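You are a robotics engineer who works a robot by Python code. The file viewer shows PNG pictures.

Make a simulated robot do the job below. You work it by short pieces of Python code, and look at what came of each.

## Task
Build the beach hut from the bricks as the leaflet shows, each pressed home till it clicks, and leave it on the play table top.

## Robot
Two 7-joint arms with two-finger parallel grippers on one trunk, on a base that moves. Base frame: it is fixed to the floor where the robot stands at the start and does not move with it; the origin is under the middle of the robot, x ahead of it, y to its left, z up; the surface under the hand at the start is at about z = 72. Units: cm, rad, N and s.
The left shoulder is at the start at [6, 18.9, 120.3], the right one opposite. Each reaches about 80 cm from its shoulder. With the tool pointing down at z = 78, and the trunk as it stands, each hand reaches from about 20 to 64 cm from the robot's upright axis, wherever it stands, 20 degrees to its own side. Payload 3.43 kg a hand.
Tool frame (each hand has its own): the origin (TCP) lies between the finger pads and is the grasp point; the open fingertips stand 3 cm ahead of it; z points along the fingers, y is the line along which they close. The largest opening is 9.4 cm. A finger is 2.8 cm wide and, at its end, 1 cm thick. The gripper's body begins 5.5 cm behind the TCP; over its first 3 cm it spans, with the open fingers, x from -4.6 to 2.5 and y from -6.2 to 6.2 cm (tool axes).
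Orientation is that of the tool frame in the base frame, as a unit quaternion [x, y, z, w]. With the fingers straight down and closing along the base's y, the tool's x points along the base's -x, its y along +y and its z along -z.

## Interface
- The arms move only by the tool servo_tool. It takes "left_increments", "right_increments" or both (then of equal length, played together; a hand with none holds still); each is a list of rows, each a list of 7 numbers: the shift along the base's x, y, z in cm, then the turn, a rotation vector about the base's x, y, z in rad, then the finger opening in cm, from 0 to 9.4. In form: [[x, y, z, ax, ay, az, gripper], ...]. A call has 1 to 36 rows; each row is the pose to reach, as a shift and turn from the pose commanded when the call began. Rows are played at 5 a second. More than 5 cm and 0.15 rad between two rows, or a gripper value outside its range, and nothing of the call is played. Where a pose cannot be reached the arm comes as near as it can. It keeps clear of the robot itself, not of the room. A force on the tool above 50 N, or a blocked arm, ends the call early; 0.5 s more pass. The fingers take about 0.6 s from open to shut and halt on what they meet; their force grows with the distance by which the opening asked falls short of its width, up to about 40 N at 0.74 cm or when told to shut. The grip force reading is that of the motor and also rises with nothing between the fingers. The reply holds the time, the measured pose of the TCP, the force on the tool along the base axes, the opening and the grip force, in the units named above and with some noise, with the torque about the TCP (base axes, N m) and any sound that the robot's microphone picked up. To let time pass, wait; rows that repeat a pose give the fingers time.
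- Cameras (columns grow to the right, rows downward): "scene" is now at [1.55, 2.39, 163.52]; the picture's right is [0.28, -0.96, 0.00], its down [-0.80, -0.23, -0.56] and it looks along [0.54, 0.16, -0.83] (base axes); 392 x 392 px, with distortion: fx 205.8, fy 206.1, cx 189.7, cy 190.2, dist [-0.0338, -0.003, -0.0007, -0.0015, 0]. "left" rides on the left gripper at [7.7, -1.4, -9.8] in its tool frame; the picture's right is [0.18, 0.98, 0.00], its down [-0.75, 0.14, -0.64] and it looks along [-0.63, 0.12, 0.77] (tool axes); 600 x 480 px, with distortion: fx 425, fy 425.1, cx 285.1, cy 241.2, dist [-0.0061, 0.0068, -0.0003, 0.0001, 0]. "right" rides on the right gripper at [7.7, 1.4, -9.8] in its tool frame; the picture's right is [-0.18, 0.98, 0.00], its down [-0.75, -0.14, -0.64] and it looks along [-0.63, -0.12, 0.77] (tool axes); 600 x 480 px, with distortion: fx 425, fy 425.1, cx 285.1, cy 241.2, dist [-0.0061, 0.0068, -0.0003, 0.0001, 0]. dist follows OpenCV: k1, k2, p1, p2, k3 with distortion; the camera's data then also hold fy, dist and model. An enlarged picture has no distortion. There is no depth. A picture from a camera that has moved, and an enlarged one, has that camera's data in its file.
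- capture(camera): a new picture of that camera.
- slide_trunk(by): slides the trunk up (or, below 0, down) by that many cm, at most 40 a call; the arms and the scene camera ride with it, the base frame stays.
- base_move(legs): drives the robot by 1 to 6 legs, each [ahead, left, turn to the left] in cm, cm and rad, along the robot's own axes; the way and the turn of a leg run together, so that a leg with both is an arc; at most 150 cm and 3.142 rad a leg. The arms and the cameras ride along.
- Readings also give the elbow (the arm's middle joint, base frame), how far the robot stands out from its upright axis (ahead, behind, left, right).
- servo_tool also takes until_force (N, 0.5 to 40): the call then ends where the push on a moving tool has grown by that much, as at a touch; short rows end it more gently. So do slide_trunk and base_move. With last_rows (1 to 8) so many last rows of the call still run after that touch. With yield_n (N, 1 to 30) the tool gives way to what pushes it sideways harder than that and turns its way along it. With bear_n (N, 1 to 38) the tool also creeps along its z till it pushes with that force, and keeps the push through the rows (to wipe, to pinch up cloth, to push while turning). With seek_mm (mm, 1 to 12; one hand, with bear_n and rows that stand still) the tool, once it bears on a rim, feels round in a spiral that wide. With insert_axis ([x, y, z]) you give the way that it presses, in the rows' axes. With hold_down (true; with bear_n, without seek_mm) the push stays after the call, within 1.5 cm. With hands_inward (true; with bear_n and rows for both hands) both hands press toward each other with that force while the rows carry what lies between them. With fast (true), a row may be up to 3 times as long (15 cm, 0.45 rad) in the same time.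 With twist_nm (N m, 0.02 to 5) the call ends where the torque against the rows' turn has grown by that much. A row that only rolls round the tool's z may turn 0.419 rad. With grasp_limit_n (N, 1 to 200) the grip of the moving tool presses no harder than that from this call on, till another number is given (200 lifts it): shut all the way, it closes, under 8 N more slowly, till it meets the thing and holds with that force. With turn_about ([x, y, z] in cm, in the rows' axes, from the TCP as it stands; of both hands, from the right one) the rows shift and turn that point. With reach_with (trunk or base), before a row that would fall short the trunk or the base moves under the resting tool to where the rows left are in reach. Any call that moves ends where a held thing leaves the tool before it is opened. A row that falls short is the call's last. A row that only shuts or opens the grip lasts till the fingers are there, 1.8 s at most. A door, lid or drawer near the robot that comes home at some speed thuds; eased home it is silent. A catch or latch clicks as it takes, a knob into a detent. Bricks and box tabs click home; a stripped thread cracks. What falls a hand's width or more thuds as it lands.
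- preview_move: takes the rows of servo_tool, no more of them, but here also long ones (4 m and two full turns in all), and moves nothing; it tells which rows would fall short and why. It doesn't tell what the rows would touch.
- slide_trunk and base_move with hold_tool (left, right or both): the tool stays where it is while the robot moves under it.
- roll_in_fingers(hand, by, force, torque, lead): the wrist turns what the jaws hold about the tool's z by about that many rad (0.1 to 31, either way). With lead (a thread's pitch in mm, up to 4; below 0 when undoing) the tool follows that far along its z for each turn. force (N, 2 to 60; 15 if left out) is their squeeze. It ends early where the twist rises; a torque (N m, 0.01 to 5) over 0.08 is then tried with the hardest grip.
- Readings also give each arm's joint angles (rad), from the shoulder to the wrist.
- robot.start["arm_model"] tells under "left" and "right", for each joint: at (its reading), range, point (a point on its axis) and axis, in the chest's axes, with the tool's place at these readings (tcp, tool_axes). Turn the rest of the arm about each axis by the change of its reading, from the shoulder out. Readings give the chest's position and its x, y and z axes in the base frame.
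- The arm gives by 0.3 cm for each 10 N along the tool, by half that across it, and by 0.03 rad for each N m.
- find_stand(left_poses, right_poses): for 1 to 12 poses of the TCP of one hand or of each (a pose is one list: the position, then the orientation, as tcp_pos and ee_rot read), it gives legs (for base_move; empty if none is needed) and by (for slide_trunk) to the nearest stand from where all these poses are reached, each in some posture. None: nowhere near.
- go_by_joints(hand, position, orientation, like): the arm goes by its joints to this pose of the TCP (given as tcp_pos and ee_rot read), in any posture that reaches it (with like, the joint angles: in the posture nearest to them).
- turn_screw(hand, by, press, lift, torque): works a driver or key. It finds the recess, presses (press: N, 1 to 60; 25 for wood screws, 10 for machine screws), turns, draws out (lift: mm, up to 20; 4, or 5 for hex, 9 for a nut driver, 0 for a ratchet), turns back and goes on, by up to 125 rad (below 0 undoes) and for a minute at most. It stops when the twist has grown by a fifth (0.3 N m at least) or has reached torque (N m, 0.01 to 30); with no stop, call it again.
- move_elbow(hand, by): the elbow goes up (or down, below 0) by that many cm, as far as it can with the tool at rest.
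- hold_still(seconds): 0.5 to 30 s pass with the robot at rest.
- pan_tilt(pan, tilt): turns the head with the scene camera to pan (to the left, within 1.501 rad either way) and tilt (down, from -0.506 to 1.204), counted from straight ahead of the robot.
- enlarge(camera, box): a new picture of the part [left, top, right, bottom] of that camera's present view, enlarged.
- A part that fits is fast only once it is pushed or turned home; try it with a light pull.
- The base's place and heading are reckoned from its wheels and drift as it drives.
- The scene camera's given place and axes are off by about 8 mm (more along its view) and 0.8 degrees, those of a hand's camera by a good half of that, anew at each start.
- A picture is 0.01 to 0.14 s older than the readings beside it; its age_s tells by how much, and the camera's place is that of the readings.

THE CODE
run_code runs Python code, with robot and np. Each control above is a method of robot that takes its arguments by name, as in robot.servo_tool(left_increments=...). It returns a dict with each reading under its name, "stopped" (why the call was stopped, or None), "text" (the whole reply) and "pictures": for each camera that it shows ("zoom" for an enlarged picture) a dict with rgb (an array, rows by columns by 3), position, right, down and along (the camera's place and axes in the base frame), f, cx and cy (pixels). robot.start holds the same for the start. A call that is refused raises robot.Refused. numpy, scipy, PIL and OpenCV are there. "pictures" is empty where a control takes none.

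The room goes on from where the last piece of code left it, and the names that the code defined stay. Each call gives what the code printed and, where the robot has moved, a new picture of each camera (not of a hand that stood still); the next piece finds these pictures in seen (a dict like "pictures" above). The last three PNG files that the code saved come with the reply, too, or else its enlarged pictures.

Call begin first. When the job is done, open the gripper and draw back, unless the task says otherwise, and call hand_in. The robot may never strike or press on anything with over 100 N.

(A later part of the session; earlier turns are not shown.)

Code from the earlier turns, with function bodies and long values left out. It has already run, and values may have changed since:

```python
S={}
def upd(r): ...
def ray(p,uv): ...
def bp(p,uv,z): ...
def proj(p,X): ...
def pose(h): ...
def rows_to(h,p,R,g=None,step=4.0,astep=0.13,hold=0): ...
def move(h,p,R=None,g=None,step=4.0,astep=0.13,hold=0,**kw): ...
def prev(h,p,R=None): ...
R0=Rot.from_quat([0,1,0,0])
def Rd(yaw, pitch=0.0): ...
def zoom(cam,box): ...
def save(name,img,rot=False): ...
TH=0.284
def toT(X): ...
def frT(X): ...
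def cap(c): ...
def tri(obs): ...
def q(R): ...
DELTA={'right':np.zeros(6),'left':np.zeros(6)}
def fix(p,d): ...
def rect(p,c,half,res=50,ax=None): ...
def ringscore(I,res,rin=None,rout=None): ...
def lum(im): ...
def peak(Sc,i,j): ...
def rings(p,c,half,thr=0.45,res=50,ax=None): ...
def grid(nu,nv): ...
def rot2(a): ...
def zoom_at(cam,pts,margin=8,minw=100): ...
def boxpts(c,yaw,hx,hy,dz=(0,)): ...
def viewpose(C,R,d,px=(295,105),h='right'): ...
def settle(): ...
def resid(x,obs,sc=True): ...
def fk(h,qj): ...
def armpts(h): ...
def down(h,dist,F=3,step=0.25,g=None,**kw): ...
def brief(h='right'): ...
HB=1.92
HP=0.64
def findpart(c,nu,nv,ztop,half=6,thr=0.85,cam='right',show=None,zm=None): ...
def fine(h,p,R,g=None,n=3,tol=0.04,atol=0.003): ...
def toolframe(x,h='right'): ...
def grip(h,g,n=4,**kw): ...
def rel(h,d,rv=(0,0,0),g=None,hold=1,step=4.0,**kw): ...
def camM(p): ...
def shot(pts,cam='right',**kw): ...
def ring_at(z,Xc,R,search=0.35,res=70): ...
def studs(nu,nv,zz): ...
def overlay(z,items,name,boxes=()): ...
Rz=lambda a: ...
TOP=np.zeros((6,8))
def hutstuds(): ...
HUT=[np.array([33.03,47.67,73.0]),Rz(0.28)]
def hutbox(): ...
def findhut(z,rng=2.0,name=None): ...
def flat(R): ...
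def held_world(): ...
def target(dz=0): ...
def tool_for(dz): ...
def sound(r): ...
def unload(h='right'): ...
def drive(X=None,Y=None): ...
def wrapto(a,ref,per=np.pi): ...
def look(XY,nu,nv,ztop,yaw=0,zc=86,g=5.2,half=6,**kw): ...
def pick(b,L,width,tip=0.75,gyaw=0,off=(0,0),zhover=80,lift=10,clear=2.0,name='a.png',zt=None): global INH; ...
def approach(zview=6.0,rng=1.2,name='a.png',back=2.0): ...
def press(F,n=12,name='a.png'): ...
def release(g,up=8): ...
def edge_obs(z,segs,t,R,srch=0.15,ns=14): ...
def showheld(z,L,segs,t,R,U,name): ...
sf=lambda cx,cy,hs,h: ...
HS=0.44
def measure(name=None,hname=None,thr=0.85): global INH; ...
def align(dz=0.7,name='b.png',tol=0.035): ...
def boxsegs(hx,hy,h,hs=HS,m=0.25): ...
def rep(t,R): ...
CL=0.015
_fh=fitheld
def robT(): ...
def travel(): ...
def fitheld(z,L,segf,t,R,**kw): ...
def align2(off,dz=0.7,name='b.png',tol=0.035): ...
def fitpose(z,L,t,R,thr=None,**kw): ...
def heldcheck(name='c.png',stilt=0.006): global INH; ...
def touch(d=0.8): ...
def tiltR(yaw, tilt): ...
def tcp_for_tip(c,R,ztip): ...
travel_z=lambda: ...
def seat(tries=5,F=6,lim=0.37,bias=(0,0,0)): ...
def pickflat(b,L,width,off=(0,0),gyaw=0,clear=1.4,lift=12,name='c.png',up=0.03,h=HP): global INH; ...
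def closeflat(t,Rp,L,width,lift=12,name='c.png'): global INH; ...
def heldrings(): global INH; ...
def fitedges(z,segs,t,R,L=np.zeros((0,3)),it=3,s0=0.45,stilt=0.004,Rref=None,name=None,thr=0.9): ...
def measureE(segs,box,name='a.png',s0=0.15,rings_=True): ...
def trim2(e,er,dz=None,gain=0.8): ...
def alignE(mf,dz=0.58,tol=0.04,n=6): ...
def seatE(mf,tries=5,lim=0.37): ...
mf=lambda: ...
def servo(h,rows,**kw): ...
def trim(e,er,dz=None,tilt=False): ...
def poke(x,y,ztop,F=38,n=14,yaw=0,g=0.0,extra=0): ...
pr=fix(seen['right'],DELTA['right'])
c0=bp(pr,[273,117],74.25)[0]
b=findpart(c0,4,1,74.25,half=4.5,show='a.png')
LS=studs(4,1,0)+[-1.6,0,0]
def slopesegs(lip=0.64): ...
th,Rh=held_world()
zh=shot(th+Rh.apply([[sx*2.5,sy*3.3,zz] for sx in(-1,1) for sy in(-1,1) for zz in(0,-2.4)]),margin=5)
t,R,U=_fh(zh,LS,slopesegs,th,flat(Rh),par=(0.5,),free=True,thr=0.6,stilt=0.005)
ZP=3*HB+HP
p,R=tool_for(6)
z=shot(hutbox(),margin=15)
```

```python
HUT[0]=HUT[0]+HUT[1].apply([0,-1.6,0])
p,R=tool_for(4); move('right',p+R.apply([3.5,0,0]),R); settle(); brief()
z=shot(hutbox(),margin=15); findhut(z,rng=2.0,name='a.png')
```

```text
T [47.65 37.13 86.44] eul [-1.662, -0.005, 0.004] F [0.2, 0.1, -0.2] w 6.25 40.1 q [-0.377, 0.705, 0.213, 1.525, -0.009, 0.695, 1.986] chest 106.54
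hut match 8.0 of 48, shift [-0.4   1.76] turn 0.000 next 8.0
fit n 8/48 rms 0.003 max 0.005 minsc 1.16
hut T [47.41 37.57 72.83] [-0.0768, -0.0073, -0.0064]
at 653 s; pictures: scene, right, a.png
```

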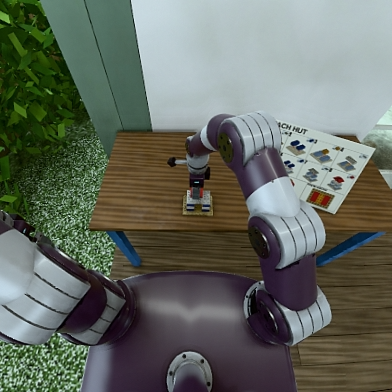

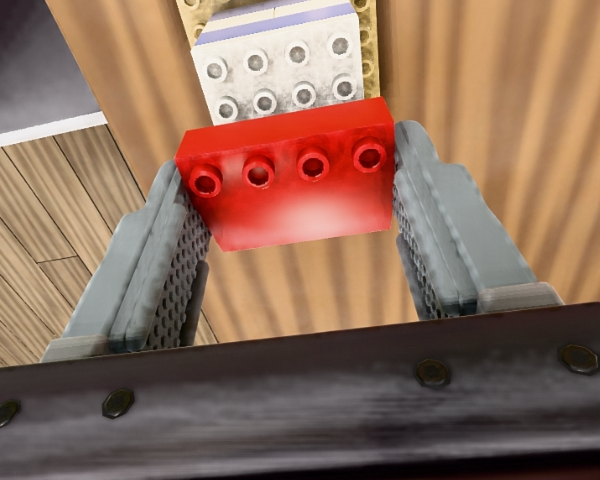

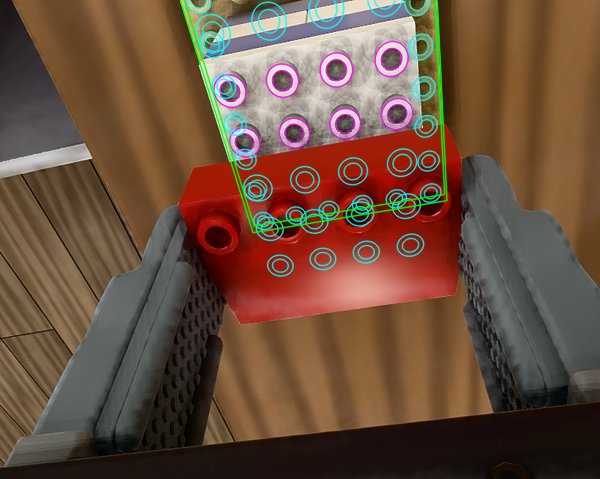

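```python
HUT[0]=HUT[0]+HUT[1].apply([0,-1.6,0]); print(toT(HUT[0]))
def align(dz=0.6,name='b.png',tol=0.04):
    p,R=tool_for(dz+2.0); r=move('right',p,R,step=1.5,until_force=4); assert not r['stopped']; settle(); measure()
    p,R=tool_for(dz+0.4); r=move('right',p,R,step=0.5,until_force=4); assert not r['stopped']; settle()
    e,er=measure(name)
    for i in range(6):
        assert abs(HUT[0][2]-72.88)<0.3
        if np.hypot(e[0],e[1])<tol and abs(er[2])<0.006 and e[2]<dz+0.12: break
        trim2(e,er,dz); e,er=measure(name)
    brief(); return e,er
e,er=align()
```

```text
[47.29 35.97 72.84]
  ring drift [0.012, -0.001] 4
fit n 10/48 rms 0.004 max 0.009 minsc 1.02
err [0.008, -0.138, 2.717] rot [-0.0121, -0.01, 0.0052] inhand [-0.14, -0.16, 1.23] hut [47.24, 36.01, 72.75] [-0.077, -0.002, 0.006]
  ring drift [0.012, -0.002] 4
fit n 8/48 rms 0.002 max 0.004 minsc 1.16
err [0.082, 0.082, 0.927] rot [-0.0105, -0.0034, -0.0034] inhand [-0.14, -0.16, 1.23] hut [47.27, 35.89, 72.91] [-0.077, -0.003, -0.003]
  ring drift [0.012, -0.001] 4
fit n 7/48 rms 0.002 max 0.004 minsc 1.17
err [0.061, -0.058, 0.619] rot [-0.0093, -0.0041, -0.0035] inhand [-0.14, -0.16, 1.23] hut [47.17, 35.89, 72.75] [-0.078, -0.004, -0.002]
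  ring drift [0.012, -0.001] 4
fit n 8/48 rms 0.002 max 0.004 minsc 1.08
err [-0.058, 0.018, 0.626] rot [-0.0084, -0.0028, -0.0035] inhand [-0.14, -0.16, 1.23] hut [47.23, 35.87, 72.85] [-0.078, -0.003, -0.002]
  ring drift [0.012, -0.001] 4
fit n 8/48 rms 0.004 max 0.013 minsc 0.99
err [0.019, -0.009, 0.583] rot [-0.011, -0.0028, -0.0023] inhand [-0.14, -0.16, 1.23] hut [47.1, 35.95, 72.93] [-0.077, -0.002, 0.0]
T [47.22 33.67 82.92] eul [-1.661, 0.0, -0.003] F [-0.1, -0.4, -0.1] w 6.25 39.9 q [-0.302, 0.733, 0.265, 1.55, 0.003, 0.593, 1.904] chest 106.54
at 661 s; pictures: scene, right, b.png
```

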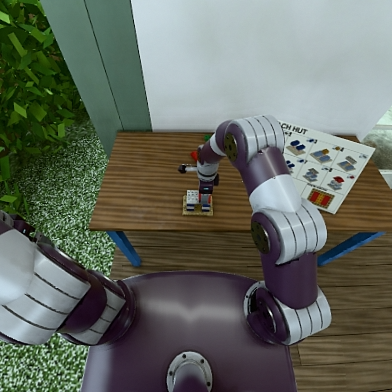

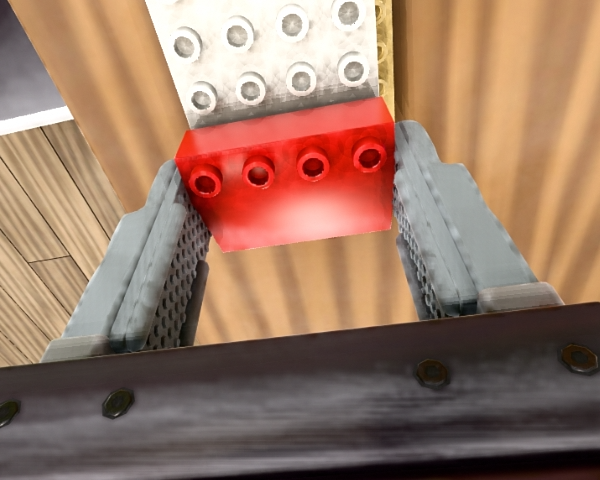

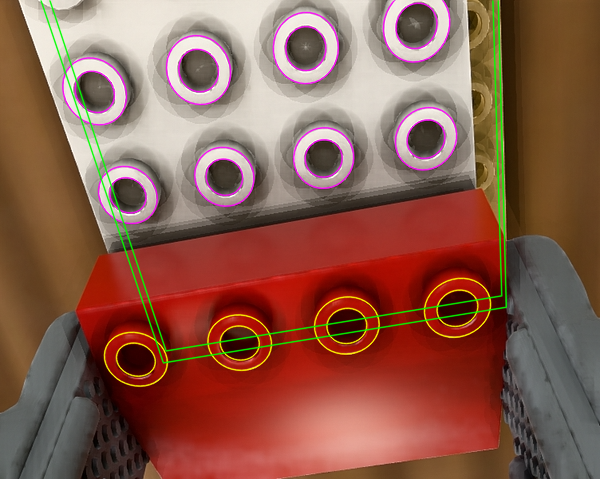

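```python
ok,e,er=seatE(lambda:measure(),tries=4); print(ok)
zs=zoom_at('scene',hutbox(),margin=3,minw=50); save('c.png',zs['rgb'])
```

```text
STOPPED: stopped in row 9 (right hand): the force on the tool changed by as much as 
  ring drift [0.012, -0.002] 4
fit n 8/48 rms 0.002 max 0.004 minsc 1.14
err [0.011, -0.007, 0.363] rot [-0.0086, -0.0031, 0.0025] inhand [-0.14, -0.16, 1.23] hut [47.18, 35.89, 72.89] [-0.085, -0.003, -0.003]
True
at 664 s; pictures: scene, c.png
```

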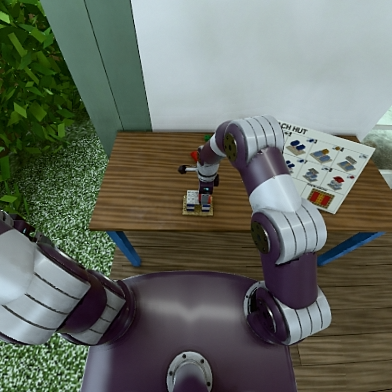

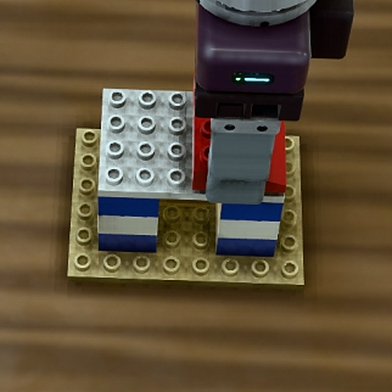

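```python
r,e,er=press(15,6); assert np.hypot(e[0],e[1])<0.1 and e[2]<0.36
r,e,er=press(38,16,name='b.png')
```

```text
press 15 ['stops so far: 1, the hardest at 55 N']
T [47.06 33.63 82.69] eul [-1.662, -0.002, 0.001] F [-1.7, -1.3, 12.4] w 6.25 39.8 q [-0.302, 0.738, 0.269, 1.548, 0.0, 0.583, 1.906] chest 106.46
  ring drift [0.012, -0.002] 4
fit n 8/48 rms 0.002 max 0.004 minsc 1.16
err [0.012, -0.006, 0.322] rot [-0.0083, -0.0081, 0.0025] inhand [-0.14, -0.16, 1.23] hut [47.2, 35.84, 72.73] [-0.081, -0.004, -0.002]
>>> heard: click
press 38 ['heard: click', 'stops so far: 1, the hardest at 55 N']
T [47.16 33.78 82.41] eul [-1.661, -0.001, 0.006] F [-3.0, -4.5, 37.3] w 6.25 39.9 q [-0.302, 0.752, 0.271, 1.536, 0.0, 0.579, 1.906] chest 106.54
  ring drift [0.021, -0.002] 4
fit n 8/48 rms 0.002 max 0.005 minsc 1.20
err [0.016, -0.007, 0.005] rot [-0.0091, -0.0097, 0.0027] inhand [-0.14, -0.16, 1.23] hut [47.17, 35.87, 72.65] [-0.082, -0.003, -0.003]
at 669 s; pictures: scene, right, left, a.png, b.png
```

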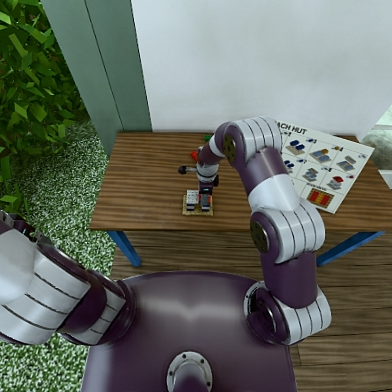

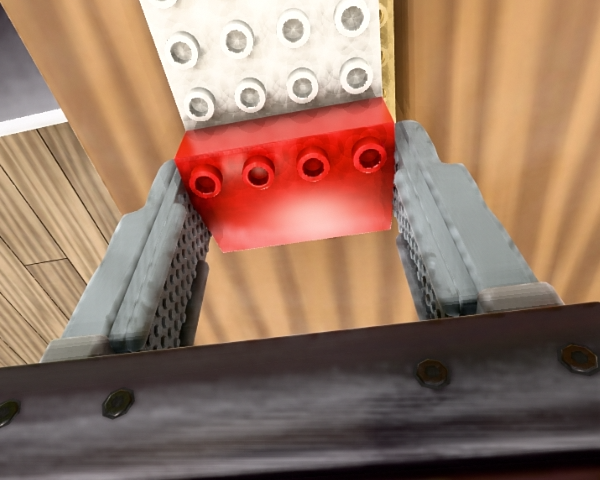

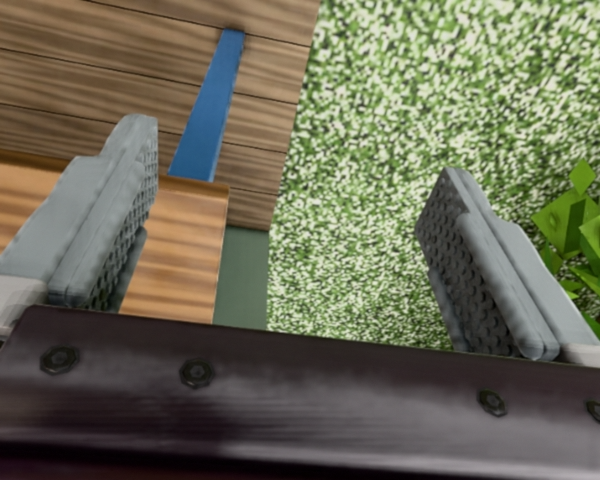

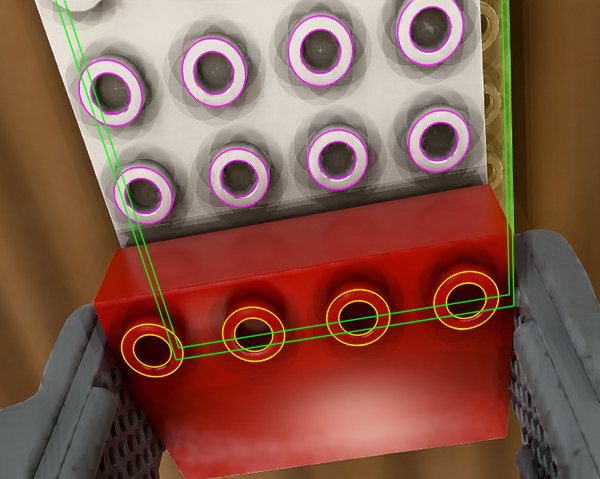

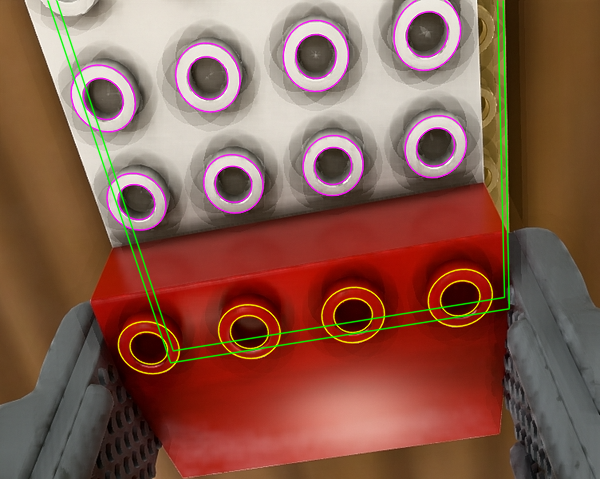

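```python
release(7.6,up=10); TOP[1:5,1:3]=np.nan; TOP[1:5,3]=ZP+HB
move('right',frT([44,33,94]),Rd(TH-1.0)); drive(X=28,Y=41)
move('right',frT([75,34.5,86]),Rd(TH-1.1),g=8.2); settle(); brief()
```

```text
unloaded 5.08
robot T [28.18 41.04] hd 0.226 ['stops so far: 1, the hardest at 55 N']
T [75.3  34.39 85.86] eul [-1.099, -0.004, -0.005] F [-0.3, -0.4, 0.0] w 8.13 0.0 q [-0.344, 0.668, 0.265, 1.55, -0.003, 0.663, 1.389] chest 106.45
at 682 s; pictures: scene, right, left
```

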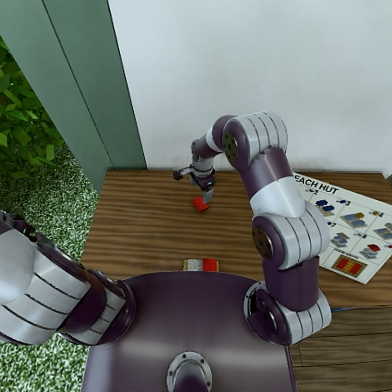

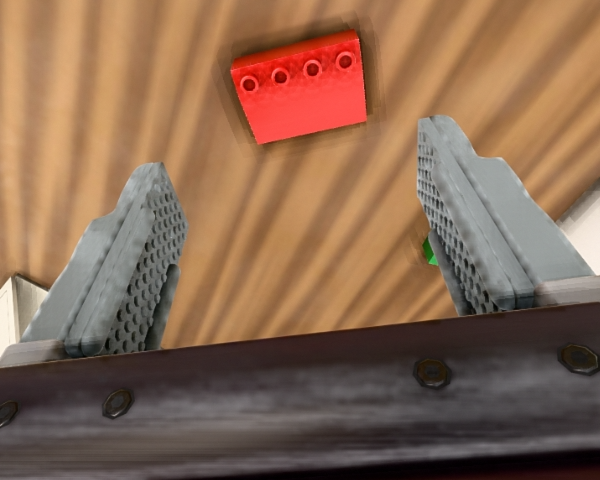

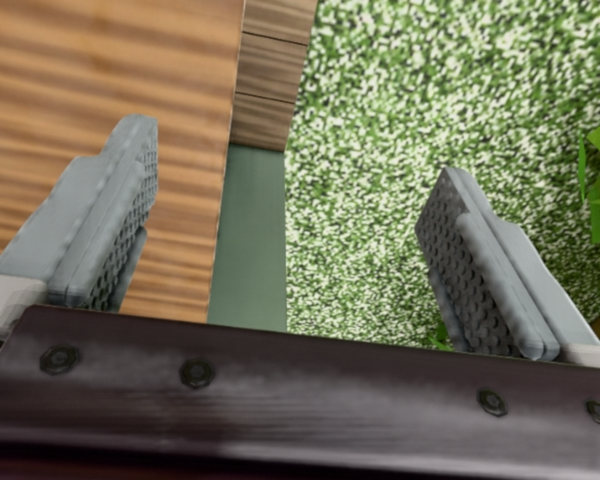

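```python
pr=fix(seen['right'],DELTA['right']); c0=bp(pr,[297,73],74.25)[0]
b=findpart(c0,4,1,74.25,half=4.5); b[3]=wrapto(b[3],TH-1.1)
b[:2]+=1.6*np.array([np.cos(b[3]),np.sin(b[3])])
pick(b,LS,6.37,tip=0.3,clear=1.6,lift=6,name='b.png')
move('right',frT([70,34,94]),Rd(TH-0.04),step=3)
drive(X=-0.5,Y=42)
JOB=dict(at=[0,2.4,ZP+HB],yaw=np.pi/2,L=LS,h=HB,segs=slopesegs(0.62),freeze=True)
move('right',frT([44,34,94]),Rd(TH+0.8))
p,R=tool_for(6); move('right',p+R.apply([-2,0,0]),R); settle(); brief()
z=shot(hutbox(),margin=15); findhut(z,rng=1.5,name='a.png')
```

```text
part: n 4 / 4 rings 4 T [75.15 35.14 74.25] yaw-TH -1.037 rms 0.003 sc 1.39
fit n 4/4 rms 0.002 max 0.004 minsc 1.19
T [76.11 33.63 75.36] eul [-1.031, -0.005, 0.004] F [1.2, -0.1, -0.1] w 8.02 0.1 q [-0.323, 0.906, 0.332, 1.419, -0.007, 0.48, 1.304] chest 106.45
fit n 4/4 rms 0.001 max 0.002 minsc 1.12
before grip [ 0.12 -0.13  1.25]
T [76.11 33.64 75.4 ] eul [-1.033, -0.003, -0.001] F [-0.5, -0.2, 0.7] w 6.29 40.0 q [-0.323, 0.908, 0.33, 1.415, -0.002, 0.485, 1.3] chest 106.45
fit n 4/4 rms 0.000 max 0.001 minsc 1.15
inhand [ 0.13 -0.17  1.25] [-0.004, -0.003, 0.004] 6.29
robot T [-0.27 42.09] hd 0.23 ['stops so far: 1, the hardest at 55 N']
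T [47.36 40.44 88.17] eul [1.495, 0.001, -0.006] F [-1.1, -0.4, -0.2] w 6.29 40.1 q [-0.443, 0.674, 0.248, 1.449, -0.005, 0.768, -1.101] chest 106.51
hut match 13.5 of 40, shift [0.41 0.  ] turn 0.000 next 10.6
fit n 11/40 rms 0.004 max 0.012 minsc 0.97
hut T [47.53 35.64 72.89] [-0.0842, 0.0028, -0.01]
at 702 s; pictures: scene, right, left, b.png, a.png
```

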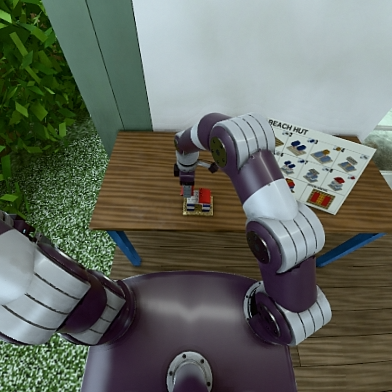

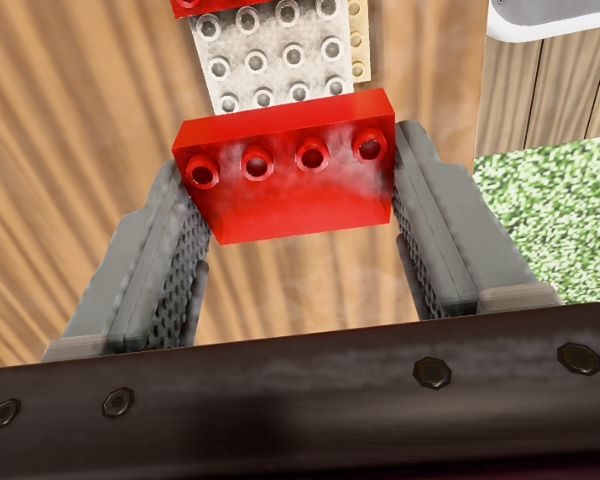

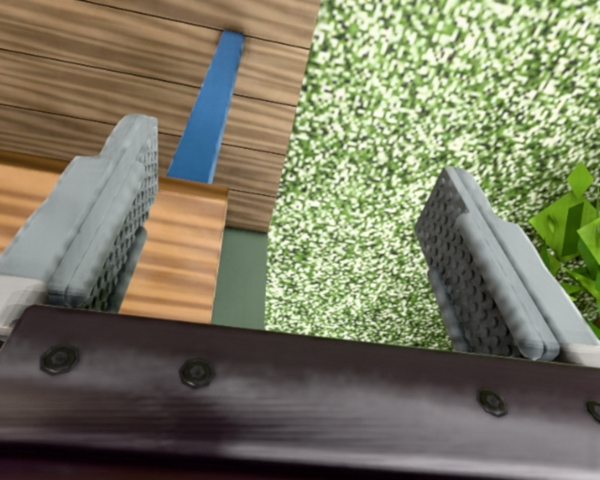

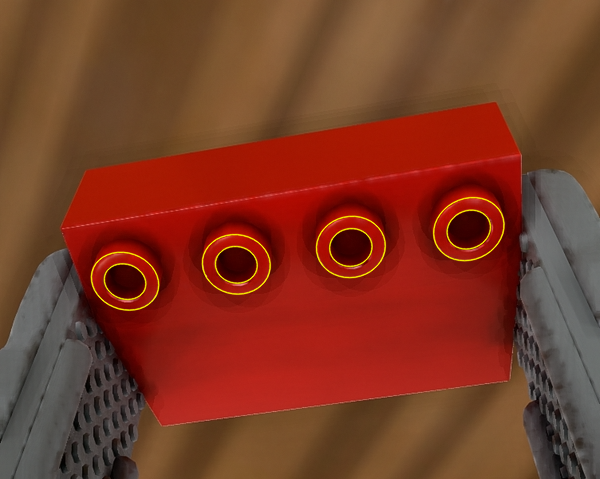

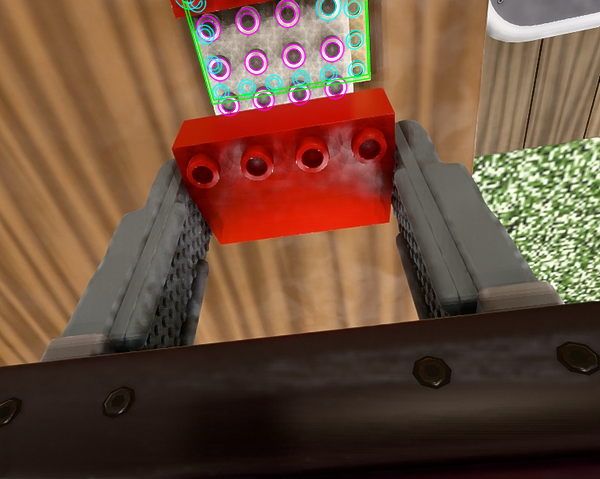

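```python
def align2(off,dz=0.6,name='b.png',tol=0.04):
    at=list(JOB['at']); JOB['at']=[at[0]+off[0],at[1]+off[1],at[2]]
    p,R=tool_for(4.5); move('right',p,R,step=2); settle(); measure()
    p,R=tool_for(2.8); move('right',p,R,step=0.6,until_force=4); settle(); e,er=measure()
    if np.hypot(e[0],e[1])>0.07: trim2(e,er,2.7); e,er=measure()
    r=rel('right',[0,0,dz+0.15-e[2]],step=0.3,until_force=3); JOB['at']=at; assert not r['stopped']; settle(); e,er=measure(name)
    for i in range(5):
        assert abs(HUT[0][2]-72.88)<0.35
        if np.hypot(e[0],e[1])<tol and abs(er[2])<0.006 and e[2]<dz+0.15: break
        trim2(e,er,dz); e,er=measure(name)
    brief(); return e,er
e,er=align2((0,0.22))
ok,e,er=seatE(lambda:measure(),tries=4); print(ok)
zs=zoom_at('scene',hutbox(),margin=3,minw=50); save('c.png',zs['rgb'])
```

```text
ring drift [0.002, 0.002] 4
fit n 8/40 rms 0.003 max 0.006 minsc 0.92
err [-0.085, -0.109, 4.467] rot [-0.0177, 0.0025, -0.0055] inhand [0.13, -0.17, 1.25] hut [47.47, 35.74, 72.88] [-0.082, 0.006, 0.011]
  ring drift [0.004, 0.001] 4
fit n 4/40 rms 0.002 max 0.003 minsc 1.10
err [-0.025, -0.069, 2.813] rot [0.0004, 0.0015, 0.0057] inhand [0.13, -0.17, 1.25] hut [47.66, 35.77, 72.95] [-0.087, 0.001, -0.0]
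  ring drift [0.001, 0.001] 4
fit n 4/40 rms 0.002 max 0.003 minsc 1.09
err [0.049, 0.01, 2.721] rot [-0.0031, 0.0017, -0.0038] inhand [0.13, -0.17, 1.25] hut [47.62, 35.66, 72.85] [-0.083, 0.001, 0.0]
  ring drift [0.004, 0.0] 4
fit n 4/40 rms 0.001 max 0.003 minsc 1.15
err [-0.065, 0.241, 0.659] rot [-0.0011, 0.0021, -0.0035] inhand [0.13, -0.17, 1.25] hut [47.6, 35.74, 72.84] [-0.086, 0.001, 0.0]
  ring drift [0.004, 0.001] 4
fit n 4/40 rms 0.001 max 0.002 minsc 1.12
err [0.007, 0.002, 0.694] rot [-0.0003, -0.0001, -0.0045] inhand [0.13, -0.17, 1.25] hut [47.59, 35.72, 72.85] [-0.083, 0.001, -0.0]
T [47.65 38.34 83.19] eul [1.485, -0.004, -0.002] F [1.1, 0.1, -0.4] w 6.29 39.9 q [-0.394, 0.747, 0.3, 1.442, 0.005, 0.648, -1.148] chest 106.51
STOPPED: stopped in row 12 (right hand): the force on the tool changed by as much as
  ring drift [0.006, 0.0] 4
fit n 4/40 rms 0.002 max 0.002 minsc 1.12
err [0.0, 0.008, 0.344] rot [0.0005, 0.0012, -0.0014] inhand [0.13, -0.17, 1.25] hut [47.53, 35.69, 72.76] [-0.088, 0.001, 0.0]
True
at 713 s; pictures: scene, right, b.png, c.png
```

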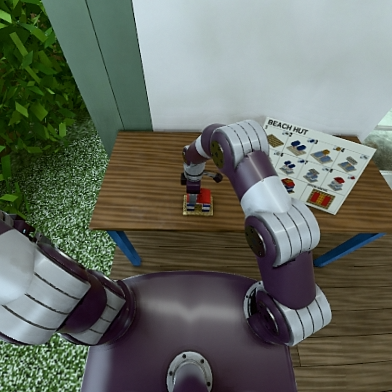

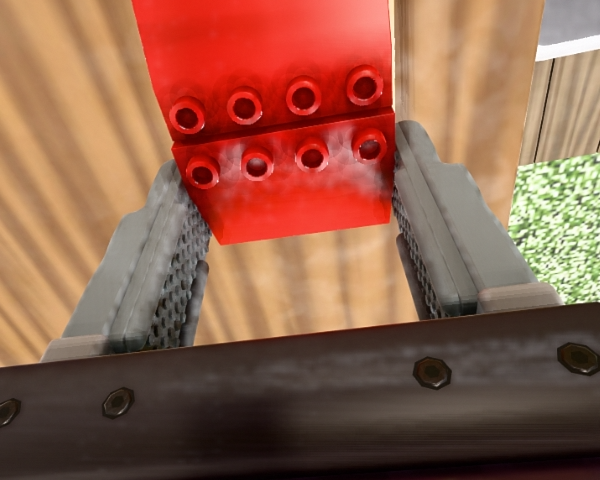

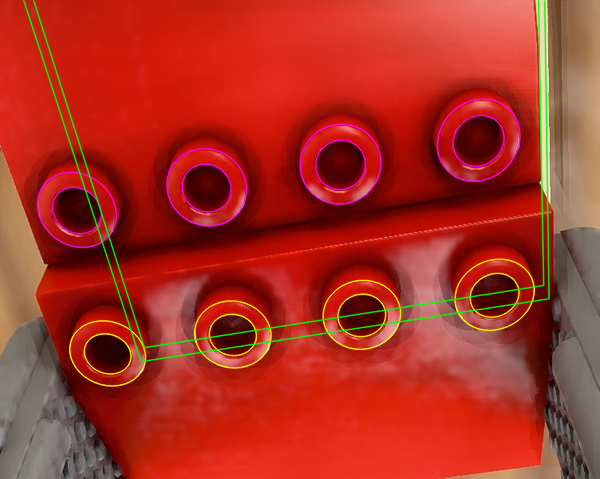

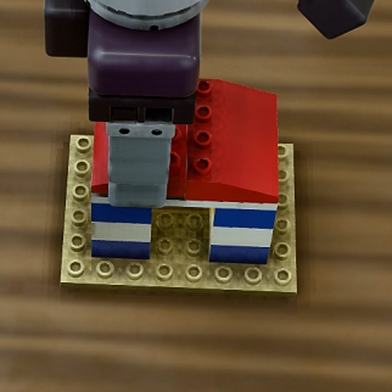

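```python
r,e,er=press(15,6); assert np.hypot(e[0],e[1])<0.1 and e[2]<0.36
r,e,er=press(38,16,name='b.png')
```

```text
press 15 ['stops so far: 1, the hardest at 55 N']
T [47.74 38.31 82.7 ] eul [1.485, -0.004, -0.005] F [-2.1, -2.3, 15.4] w 6.29 39.6 q [-0.394, 0.759, 0.304, 1.433, 0.003, 0.639, -1.147] chest 106.53
  ring drift [0.005, 0.001] 4
fit n 4/40 rms 0.001 max 0.002 minsc 1.11
err [0.001, 0.008, 0.311] rot [0.001, -0.002, -0.0014] inhand [0.13, -0.17, 1.25] hut [47.47, 35.76, 72.87] [-0.088, 0.001, -0.0]
>>> heard: click
press 38 ['heard: click', 'stops so far: 1, the hardest at 55 N']
T [47.68 38.33 82.42] eul [1.484, -0.002, -0.009] F [-3.0, -3.2, 34.8] w 6.29 39.4 q [-0.393, 0.771, 0.305, 1.422, 0.003, 0.634, -1.147] chest 106.5
  ring drift [0.009, -0.016] 4
fit n 4/40 rms 0.002 max 0.005 minsc 1.12
err [0.011, 0.019, -0.032] rot [0.0018, -0.0069, -0.0045] inhand [0.13, -0.17, 1.25] hut [47.61, 35.67, 72.8] [-0.086, 0.001, 0.0]
at 718 s; pictures: scene, right, left, a.png, b.png
```

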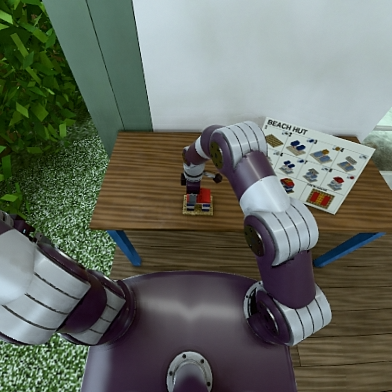

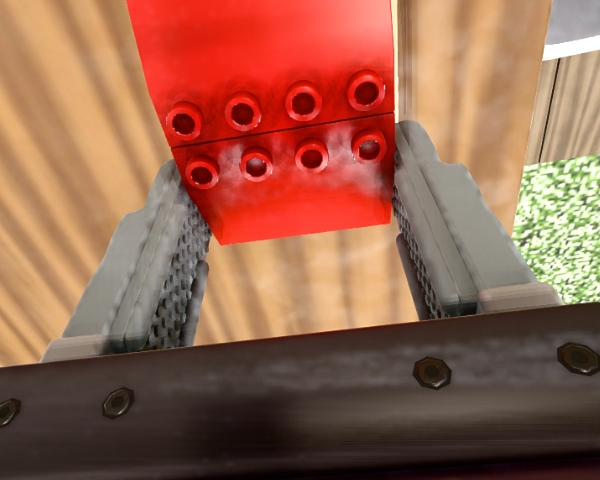

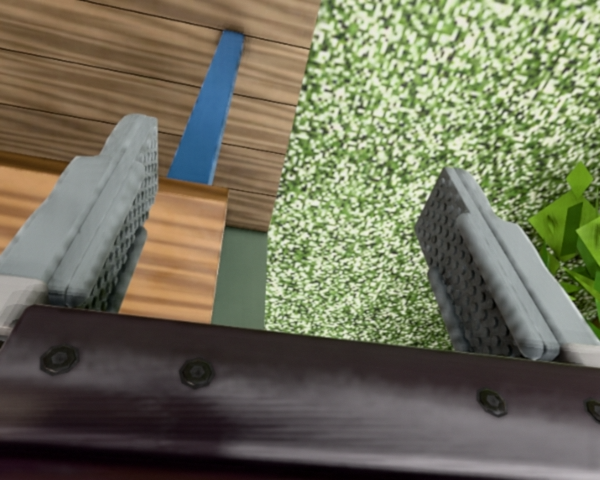

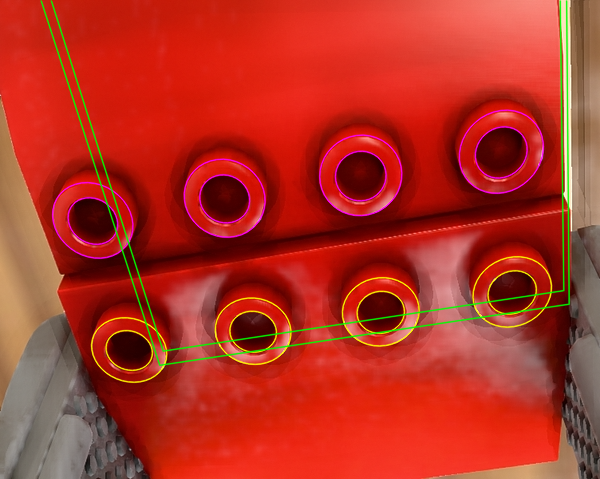

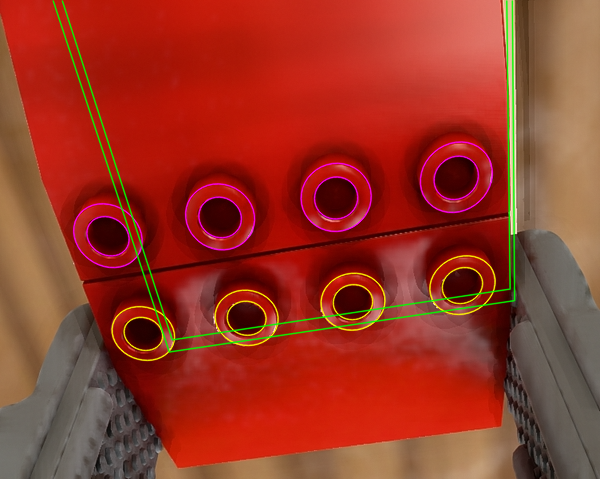

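```python
release(7.6,up=10); TOP[1:5,5:7]=np.nan; TOP[1:5,4]=ZP+HB
move('right',frT([42,34,95]),Rd(TH-0.05)); travel_z(); settle(); z=shot(hutbox(),margin=20); findhut(z,rng=0.8,name='c.png')
upd(robot.slide_trunk(by=124-S['chest position'][2])); brief()
drive(X=0,Y=-6); drive(X=32,Y=-7)
move('right',frT([78,-26,110]),Rd(TH-0.12),g=7.8); settle(); brief(); print(toT(armpts('right')))
```

```text
unloaded 5.52
hut match 10.8 of 32, shift [-0.13  0.23] turn 0.000 next 2.8
fit n 9/32 rms 0.003 max 0.006 minsc 0.95
hut T [47.4  35.87 73.04] [-0.082, -0.0039, 0.0072]
T [ 32.76  22.84 113.78] eul [-0.037, -0.006, -0.003] F [0.3, -0.2, 0.1] w 7.68 0.1 q [-0.047, -0.009, 0.358, 2.136, -0.002, 0.651, 0.035] chest 123.94
robot T [ 0.02 -6.18] hd 0.224 ['stops so far: 1, the hardest at 55 N']
robot T [32.36 -7.14] hd 0.213 ['stops so far: 1, the hardest at 55 N']
T [ 77.84 -26.11 109.7 ] eul [-0.122, 0.002, -0.002] F [-0.2, 0.1, 0.9] w 7.78 0.1 q [-0.068, 0.435, 0.3, 1.66, -0.002, 0.75, 0.12] chest 123.94
[[ 36.97 -26.08 113.97]
 [ 36.98 -26.09 123.97]
 [ 43.67 -26.12 138.36]
 [ 56.89 -26.16 147.81]
 [ 65.3  -26.18 143.81]
 [ 77.79 -26.19 130.31]
 [ 77.77 -26.2  123.31]
 [ 77.72 -26.21 109.81]]
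at 742 s; pictures: scene, right, left, c.png
```

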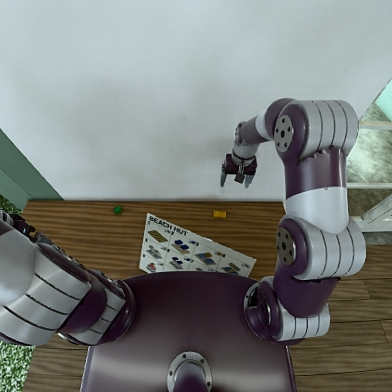

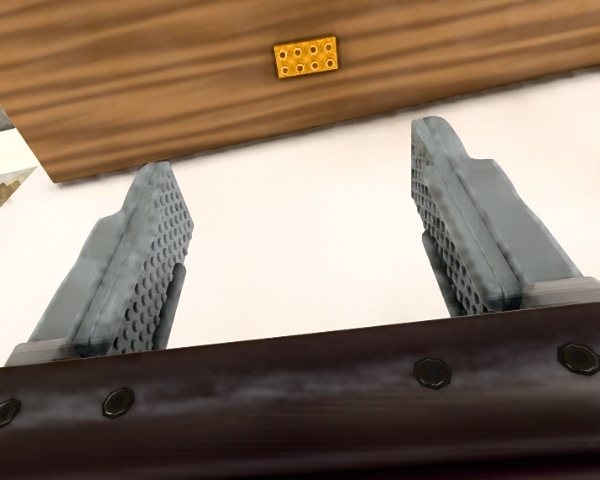

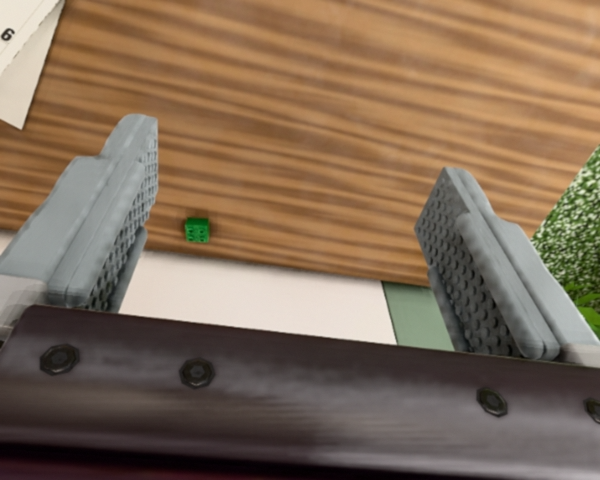

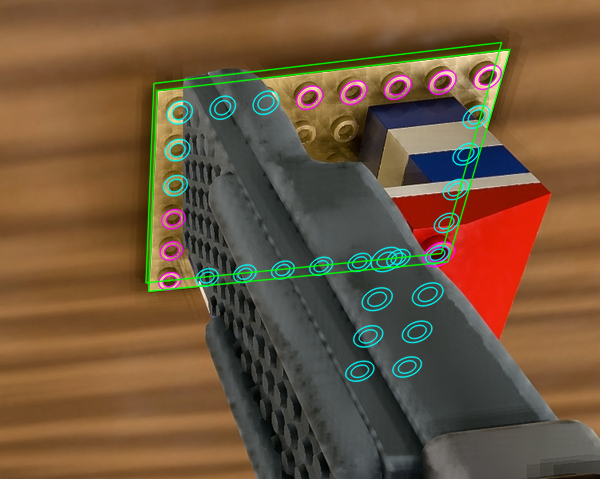

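```python
pr=fix(seen['right'],DELTA['right']); be=toT(bp(pr,[[200,154],[300,131],[410,106]],72.05)); print('back edge',be)
by=findpart(bp(pr,[306,60],72.9)[0],4,2,72.9,half=5); by[3]=wrapto(by[3],TH)
R=Rd(by[3]); box=np.array([[x,y,zz] for x in(-4.6,2.5) for y in(-6.2,6.2) for zz in(-5.5,-8.5)]); xm=toT(R.apply(box+[0.45,0,0])+[by[0],by[1],76])[:,0].max(); print('body to',xm)
assert xm<be[1,0]-2
move('right',np.r_[by[:2],92]+R.apply([1.5,0,0]),R,step=3)
upd(robot.slide_trunk(by=-7)); brief()
LY=studs(4,2,0)
t,Rp=pickflat(by,LY,6.37,off=(-0.45,0)); print(toT(armpts('right')))
```

```text
back edge [[ 91.3  -41.57  72.05]
 [ 91.97 -28.99  72.05]
 [ 92.69 -16.18  72.05]]
part: n 8 / 8 rings 8 T [ 84.06 -26.12  72.89] yaw-TH -0.138 rms 0.002 sc 1.48
body to 89.02277591707464
T [ 82.57 -25.82  85.36] eul [-0.136, -0.002, -0.0] F [0.5, -0.4, 0.1] w 7.78 0.0 q [-0.072, 0.929, 0.365, 1.325, 0.0, 0.522, 0.136] chest 117.02
fit n 8/8 rms 0.002 max 0.004 minsc 1.17
fit n 8/8 rms 0.003 max 0.005 minsc 1.14
STOPPED: stopped in row 16 (right hand): the force on the tool changed by as much as
T [ 83.37 -26.14  75.04] eul [-0.134, 0.002, -0.002] F [-0.5, -1.1, 0.6] w 7.78 0.0 q [-0.066, 1.255, 0.34, 1.073, -0.003, 0.475, 0.134] chest 117.02
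fit n 8/8 rms 0.002 max 0.003 minsc 1.13
before grip [-0.63 -0.19  2.17]
[[ 36.93 -26.2  107.04]
 [ 36.93 -26.2  117.04]
 [ 52.03 -26.28 121.97]
 [ 67.81 -26.34 118.11]
 [ 74.83 -26.37 111.99]
 [ 83.22 -26.39  95.62]
 [ 83.2  -26.4   88.62]
 [ 83.18 -26.41  75.12]]
at 755 s; pictures: scene, right, left, 1533_zoom.png, 1537_zoom.png, 1542_zoom.png
```

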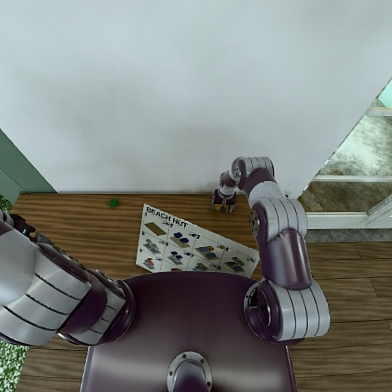

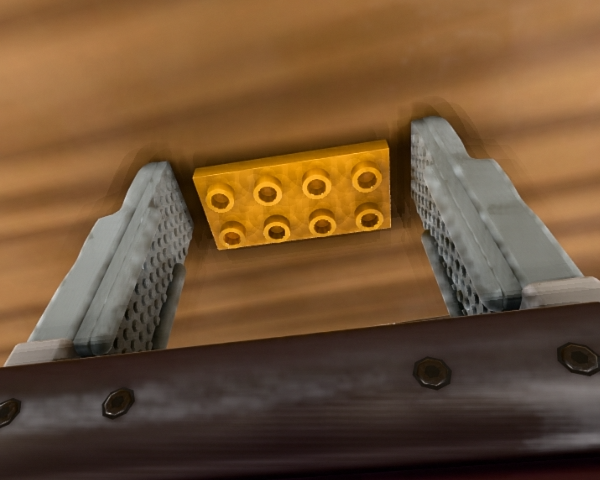

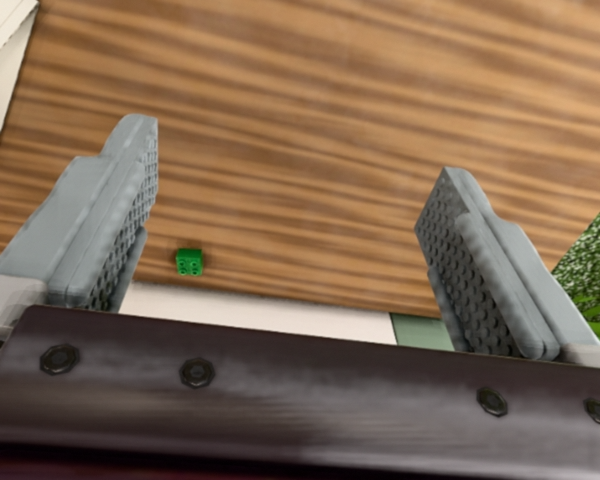

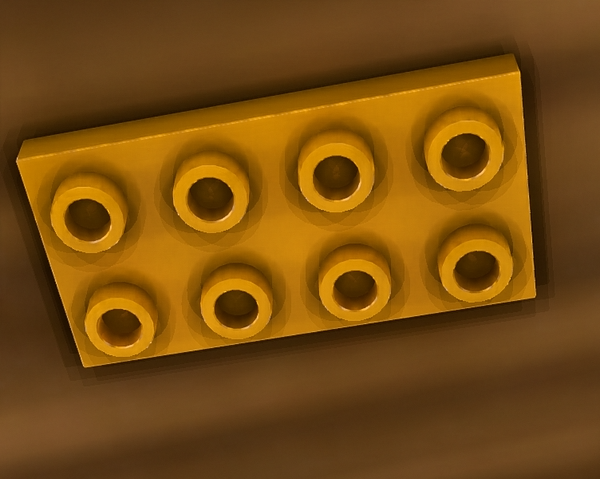

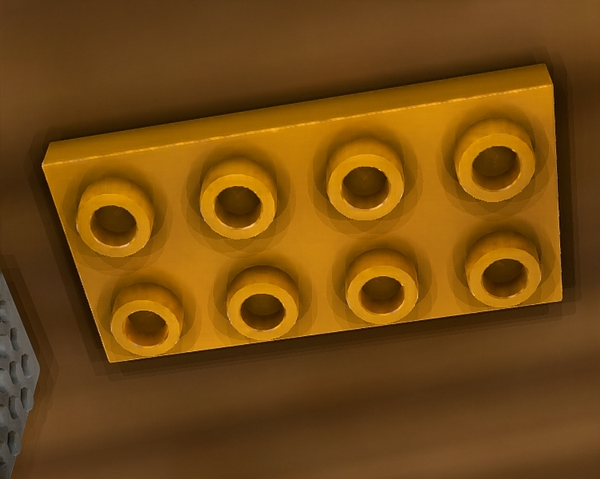

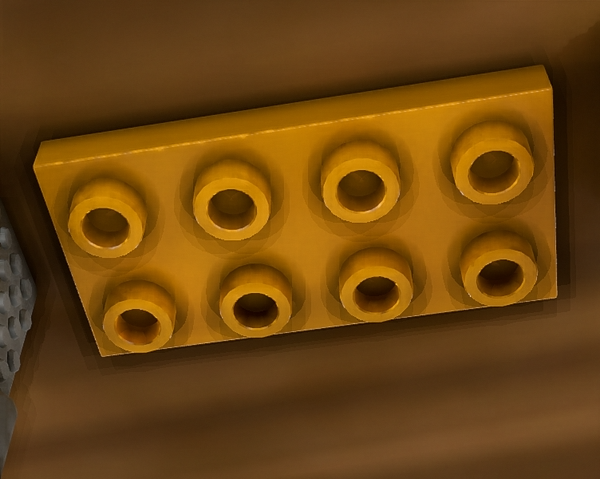

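```python
closeflat(t,Rp,LY,6.37); assert 6.1<S['right_gripper_width']<6.4
rel('right',frT([-3,0,6]),step=2); upd(robot.slide_trunk(by=7))
move('right',frT([77,-26,112]),Rd(TH-0.1),step=3); move('right',frT([70,-26,113.5]),Rd(TH-0.07)); brief()
drive(X=-1.5); travel_z(); drive(X=-0.5,Y=42); upd(robot.slide_trunk(by=107-S['chest position'][2])); brief()
JOB=dict(at=[0,0,ZP+HB+HP],yaw=-np.pi/2,L=LY,h=HP,segs=boxsegs(1.6-CL,3.2-CL,HP,HS),ringonly=True,sz=0.2)
move('right',frT([47,27,94]),Rd(TH-0.08)); settle(); heldrings()
z=shot(hutbox(),margin=25); findhut(z,rng=2.5,name='a.png')
```

```text
T [ 83.39 -26.2   75.05] eul [-0.134, 0.0, 0.0] F [-0.7, -1.6, 0.9] w 6.27 40.1 q [-0.066, 1.255, 0.34, 1.073, 0.002, 0.473, 0.129] chest 117.02
fit n 8/8 rms 0.002 max 0.004 minsc 1.02
inhand [-0.59 -0.17  2.2 ] [-0.007, 0.018, -0.0] 6.27
T [ 70.01 -26.17 113.64] eul [-0.068, -0.0, 0.002] F [-0.4, 0.4, 0.1] w 6.27 39.7 q [-0.065, 0.124, 0.354, 1.934, 0.007, 0.73, 0.058] chest 123.82
robot T [-2.77 -6.54] hd 0.214 ['stops so far: 1, the hardest at 55 N']
robot T [ 0.01 40.95] hd 0.203 ['stops so far: 1, the hardest at 55 N']
T [31.98 21.68 96.82] eul [-0.06, -0.0, 0.002] F [0.6, 0.5, -0.1] w 6.27 39.7 q [-0.08, -0.037, 0.4, 2.11, 0.005, 0.667, 0.052] chest 106.93
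fit n 8/8 rms 0.003 max 0.006 minsc 0.91
inhand [-0.598, -0.165, 2.204] [0.0095, -0.022, 0.0025]
hut match 9.0 of 32, shift [ 1.5  -0.47] turn -0.015 next 9.0
fit n 9/32 rms 0.008 max 0.019 minsc 0.95
hut T [48.74 35.   72.93] [-0.0952, -0.0013, 0.0036]
at 776 s; pictures: scene, right, left, c.png, a.png
```

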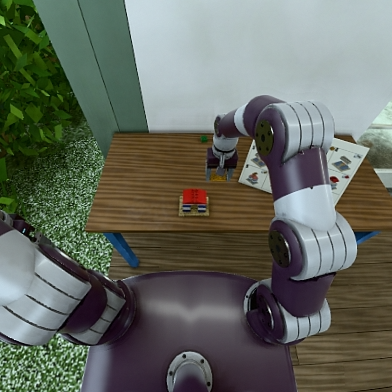

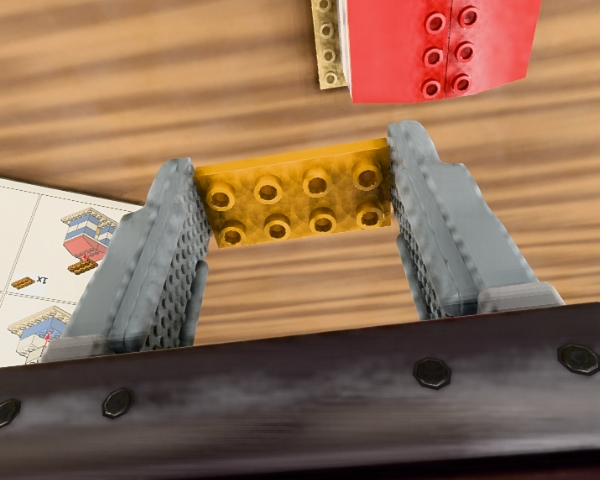

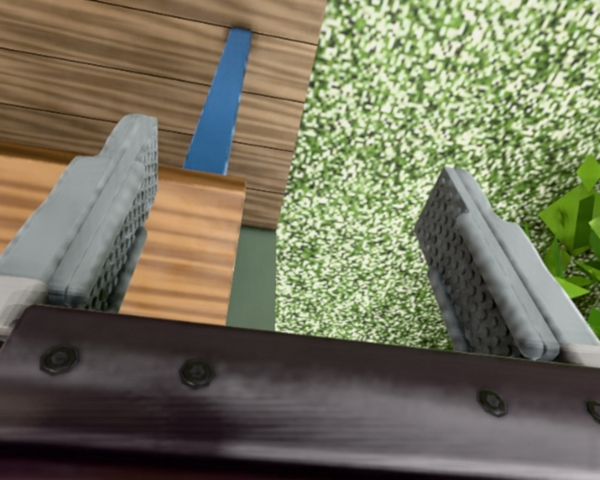

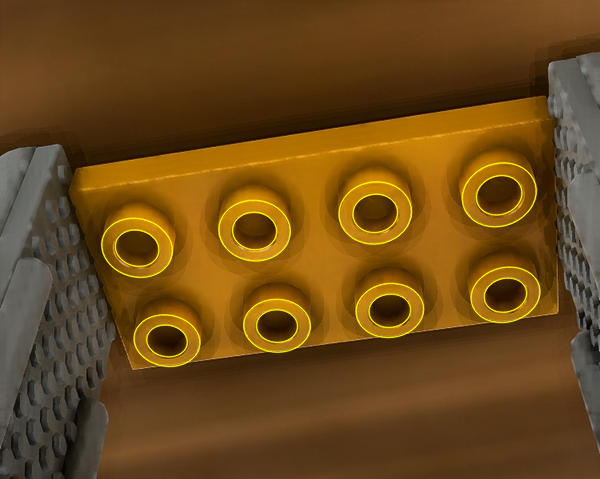

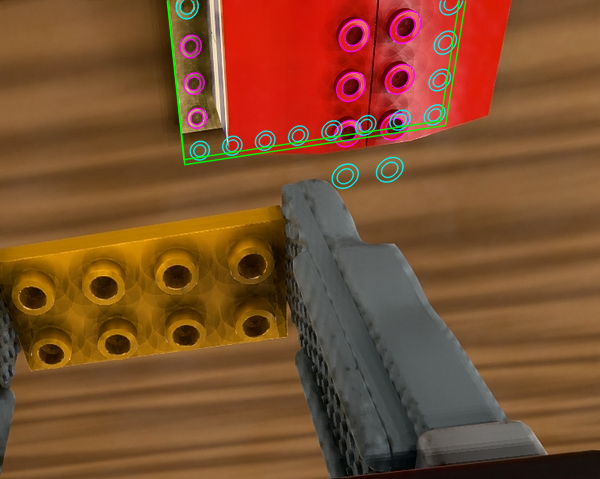

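```python
HUT[0]=HUT[0]+HUT[1].apply([-1.6,0,0]); print(toT(HUT[0]))
p,R=tool_for(6); move('right',p+R.apply([-2.5,0,0]),R); 
p,R=tool_for(1.6); move('right',p+R.apply([-2.5,0,0]),R,step=1.0,until_force=4); settle(); brief()
e,er=measure('a.png')
```

```text
[47.14 35.16 72.93]
T [47.33 33.36 85.64] eul [-1.673, -0.003, -0.003] F [0.6, 0.6, -0.3] w 6.27 39.9 q [-0.344, 0.649, 0.365, 1.45, -0.002, 0.679, 1.937] chest 107.1
fit n 8/8 rms 0.003 max 0.005 minsc 0.86
fit n 8/32 rms 0.002 max 0.004 minsc 1.18
err [0.12, -2.577, 1.635] rot [-0.0225, -0.0043, -0.0027] inhand [-0.59, -0.17, 2.19] hut [47.08, 35.25, 72.81] [-0.099, -0.0, 0.0]
at 782 s; pictures: scene, right, a.png
```

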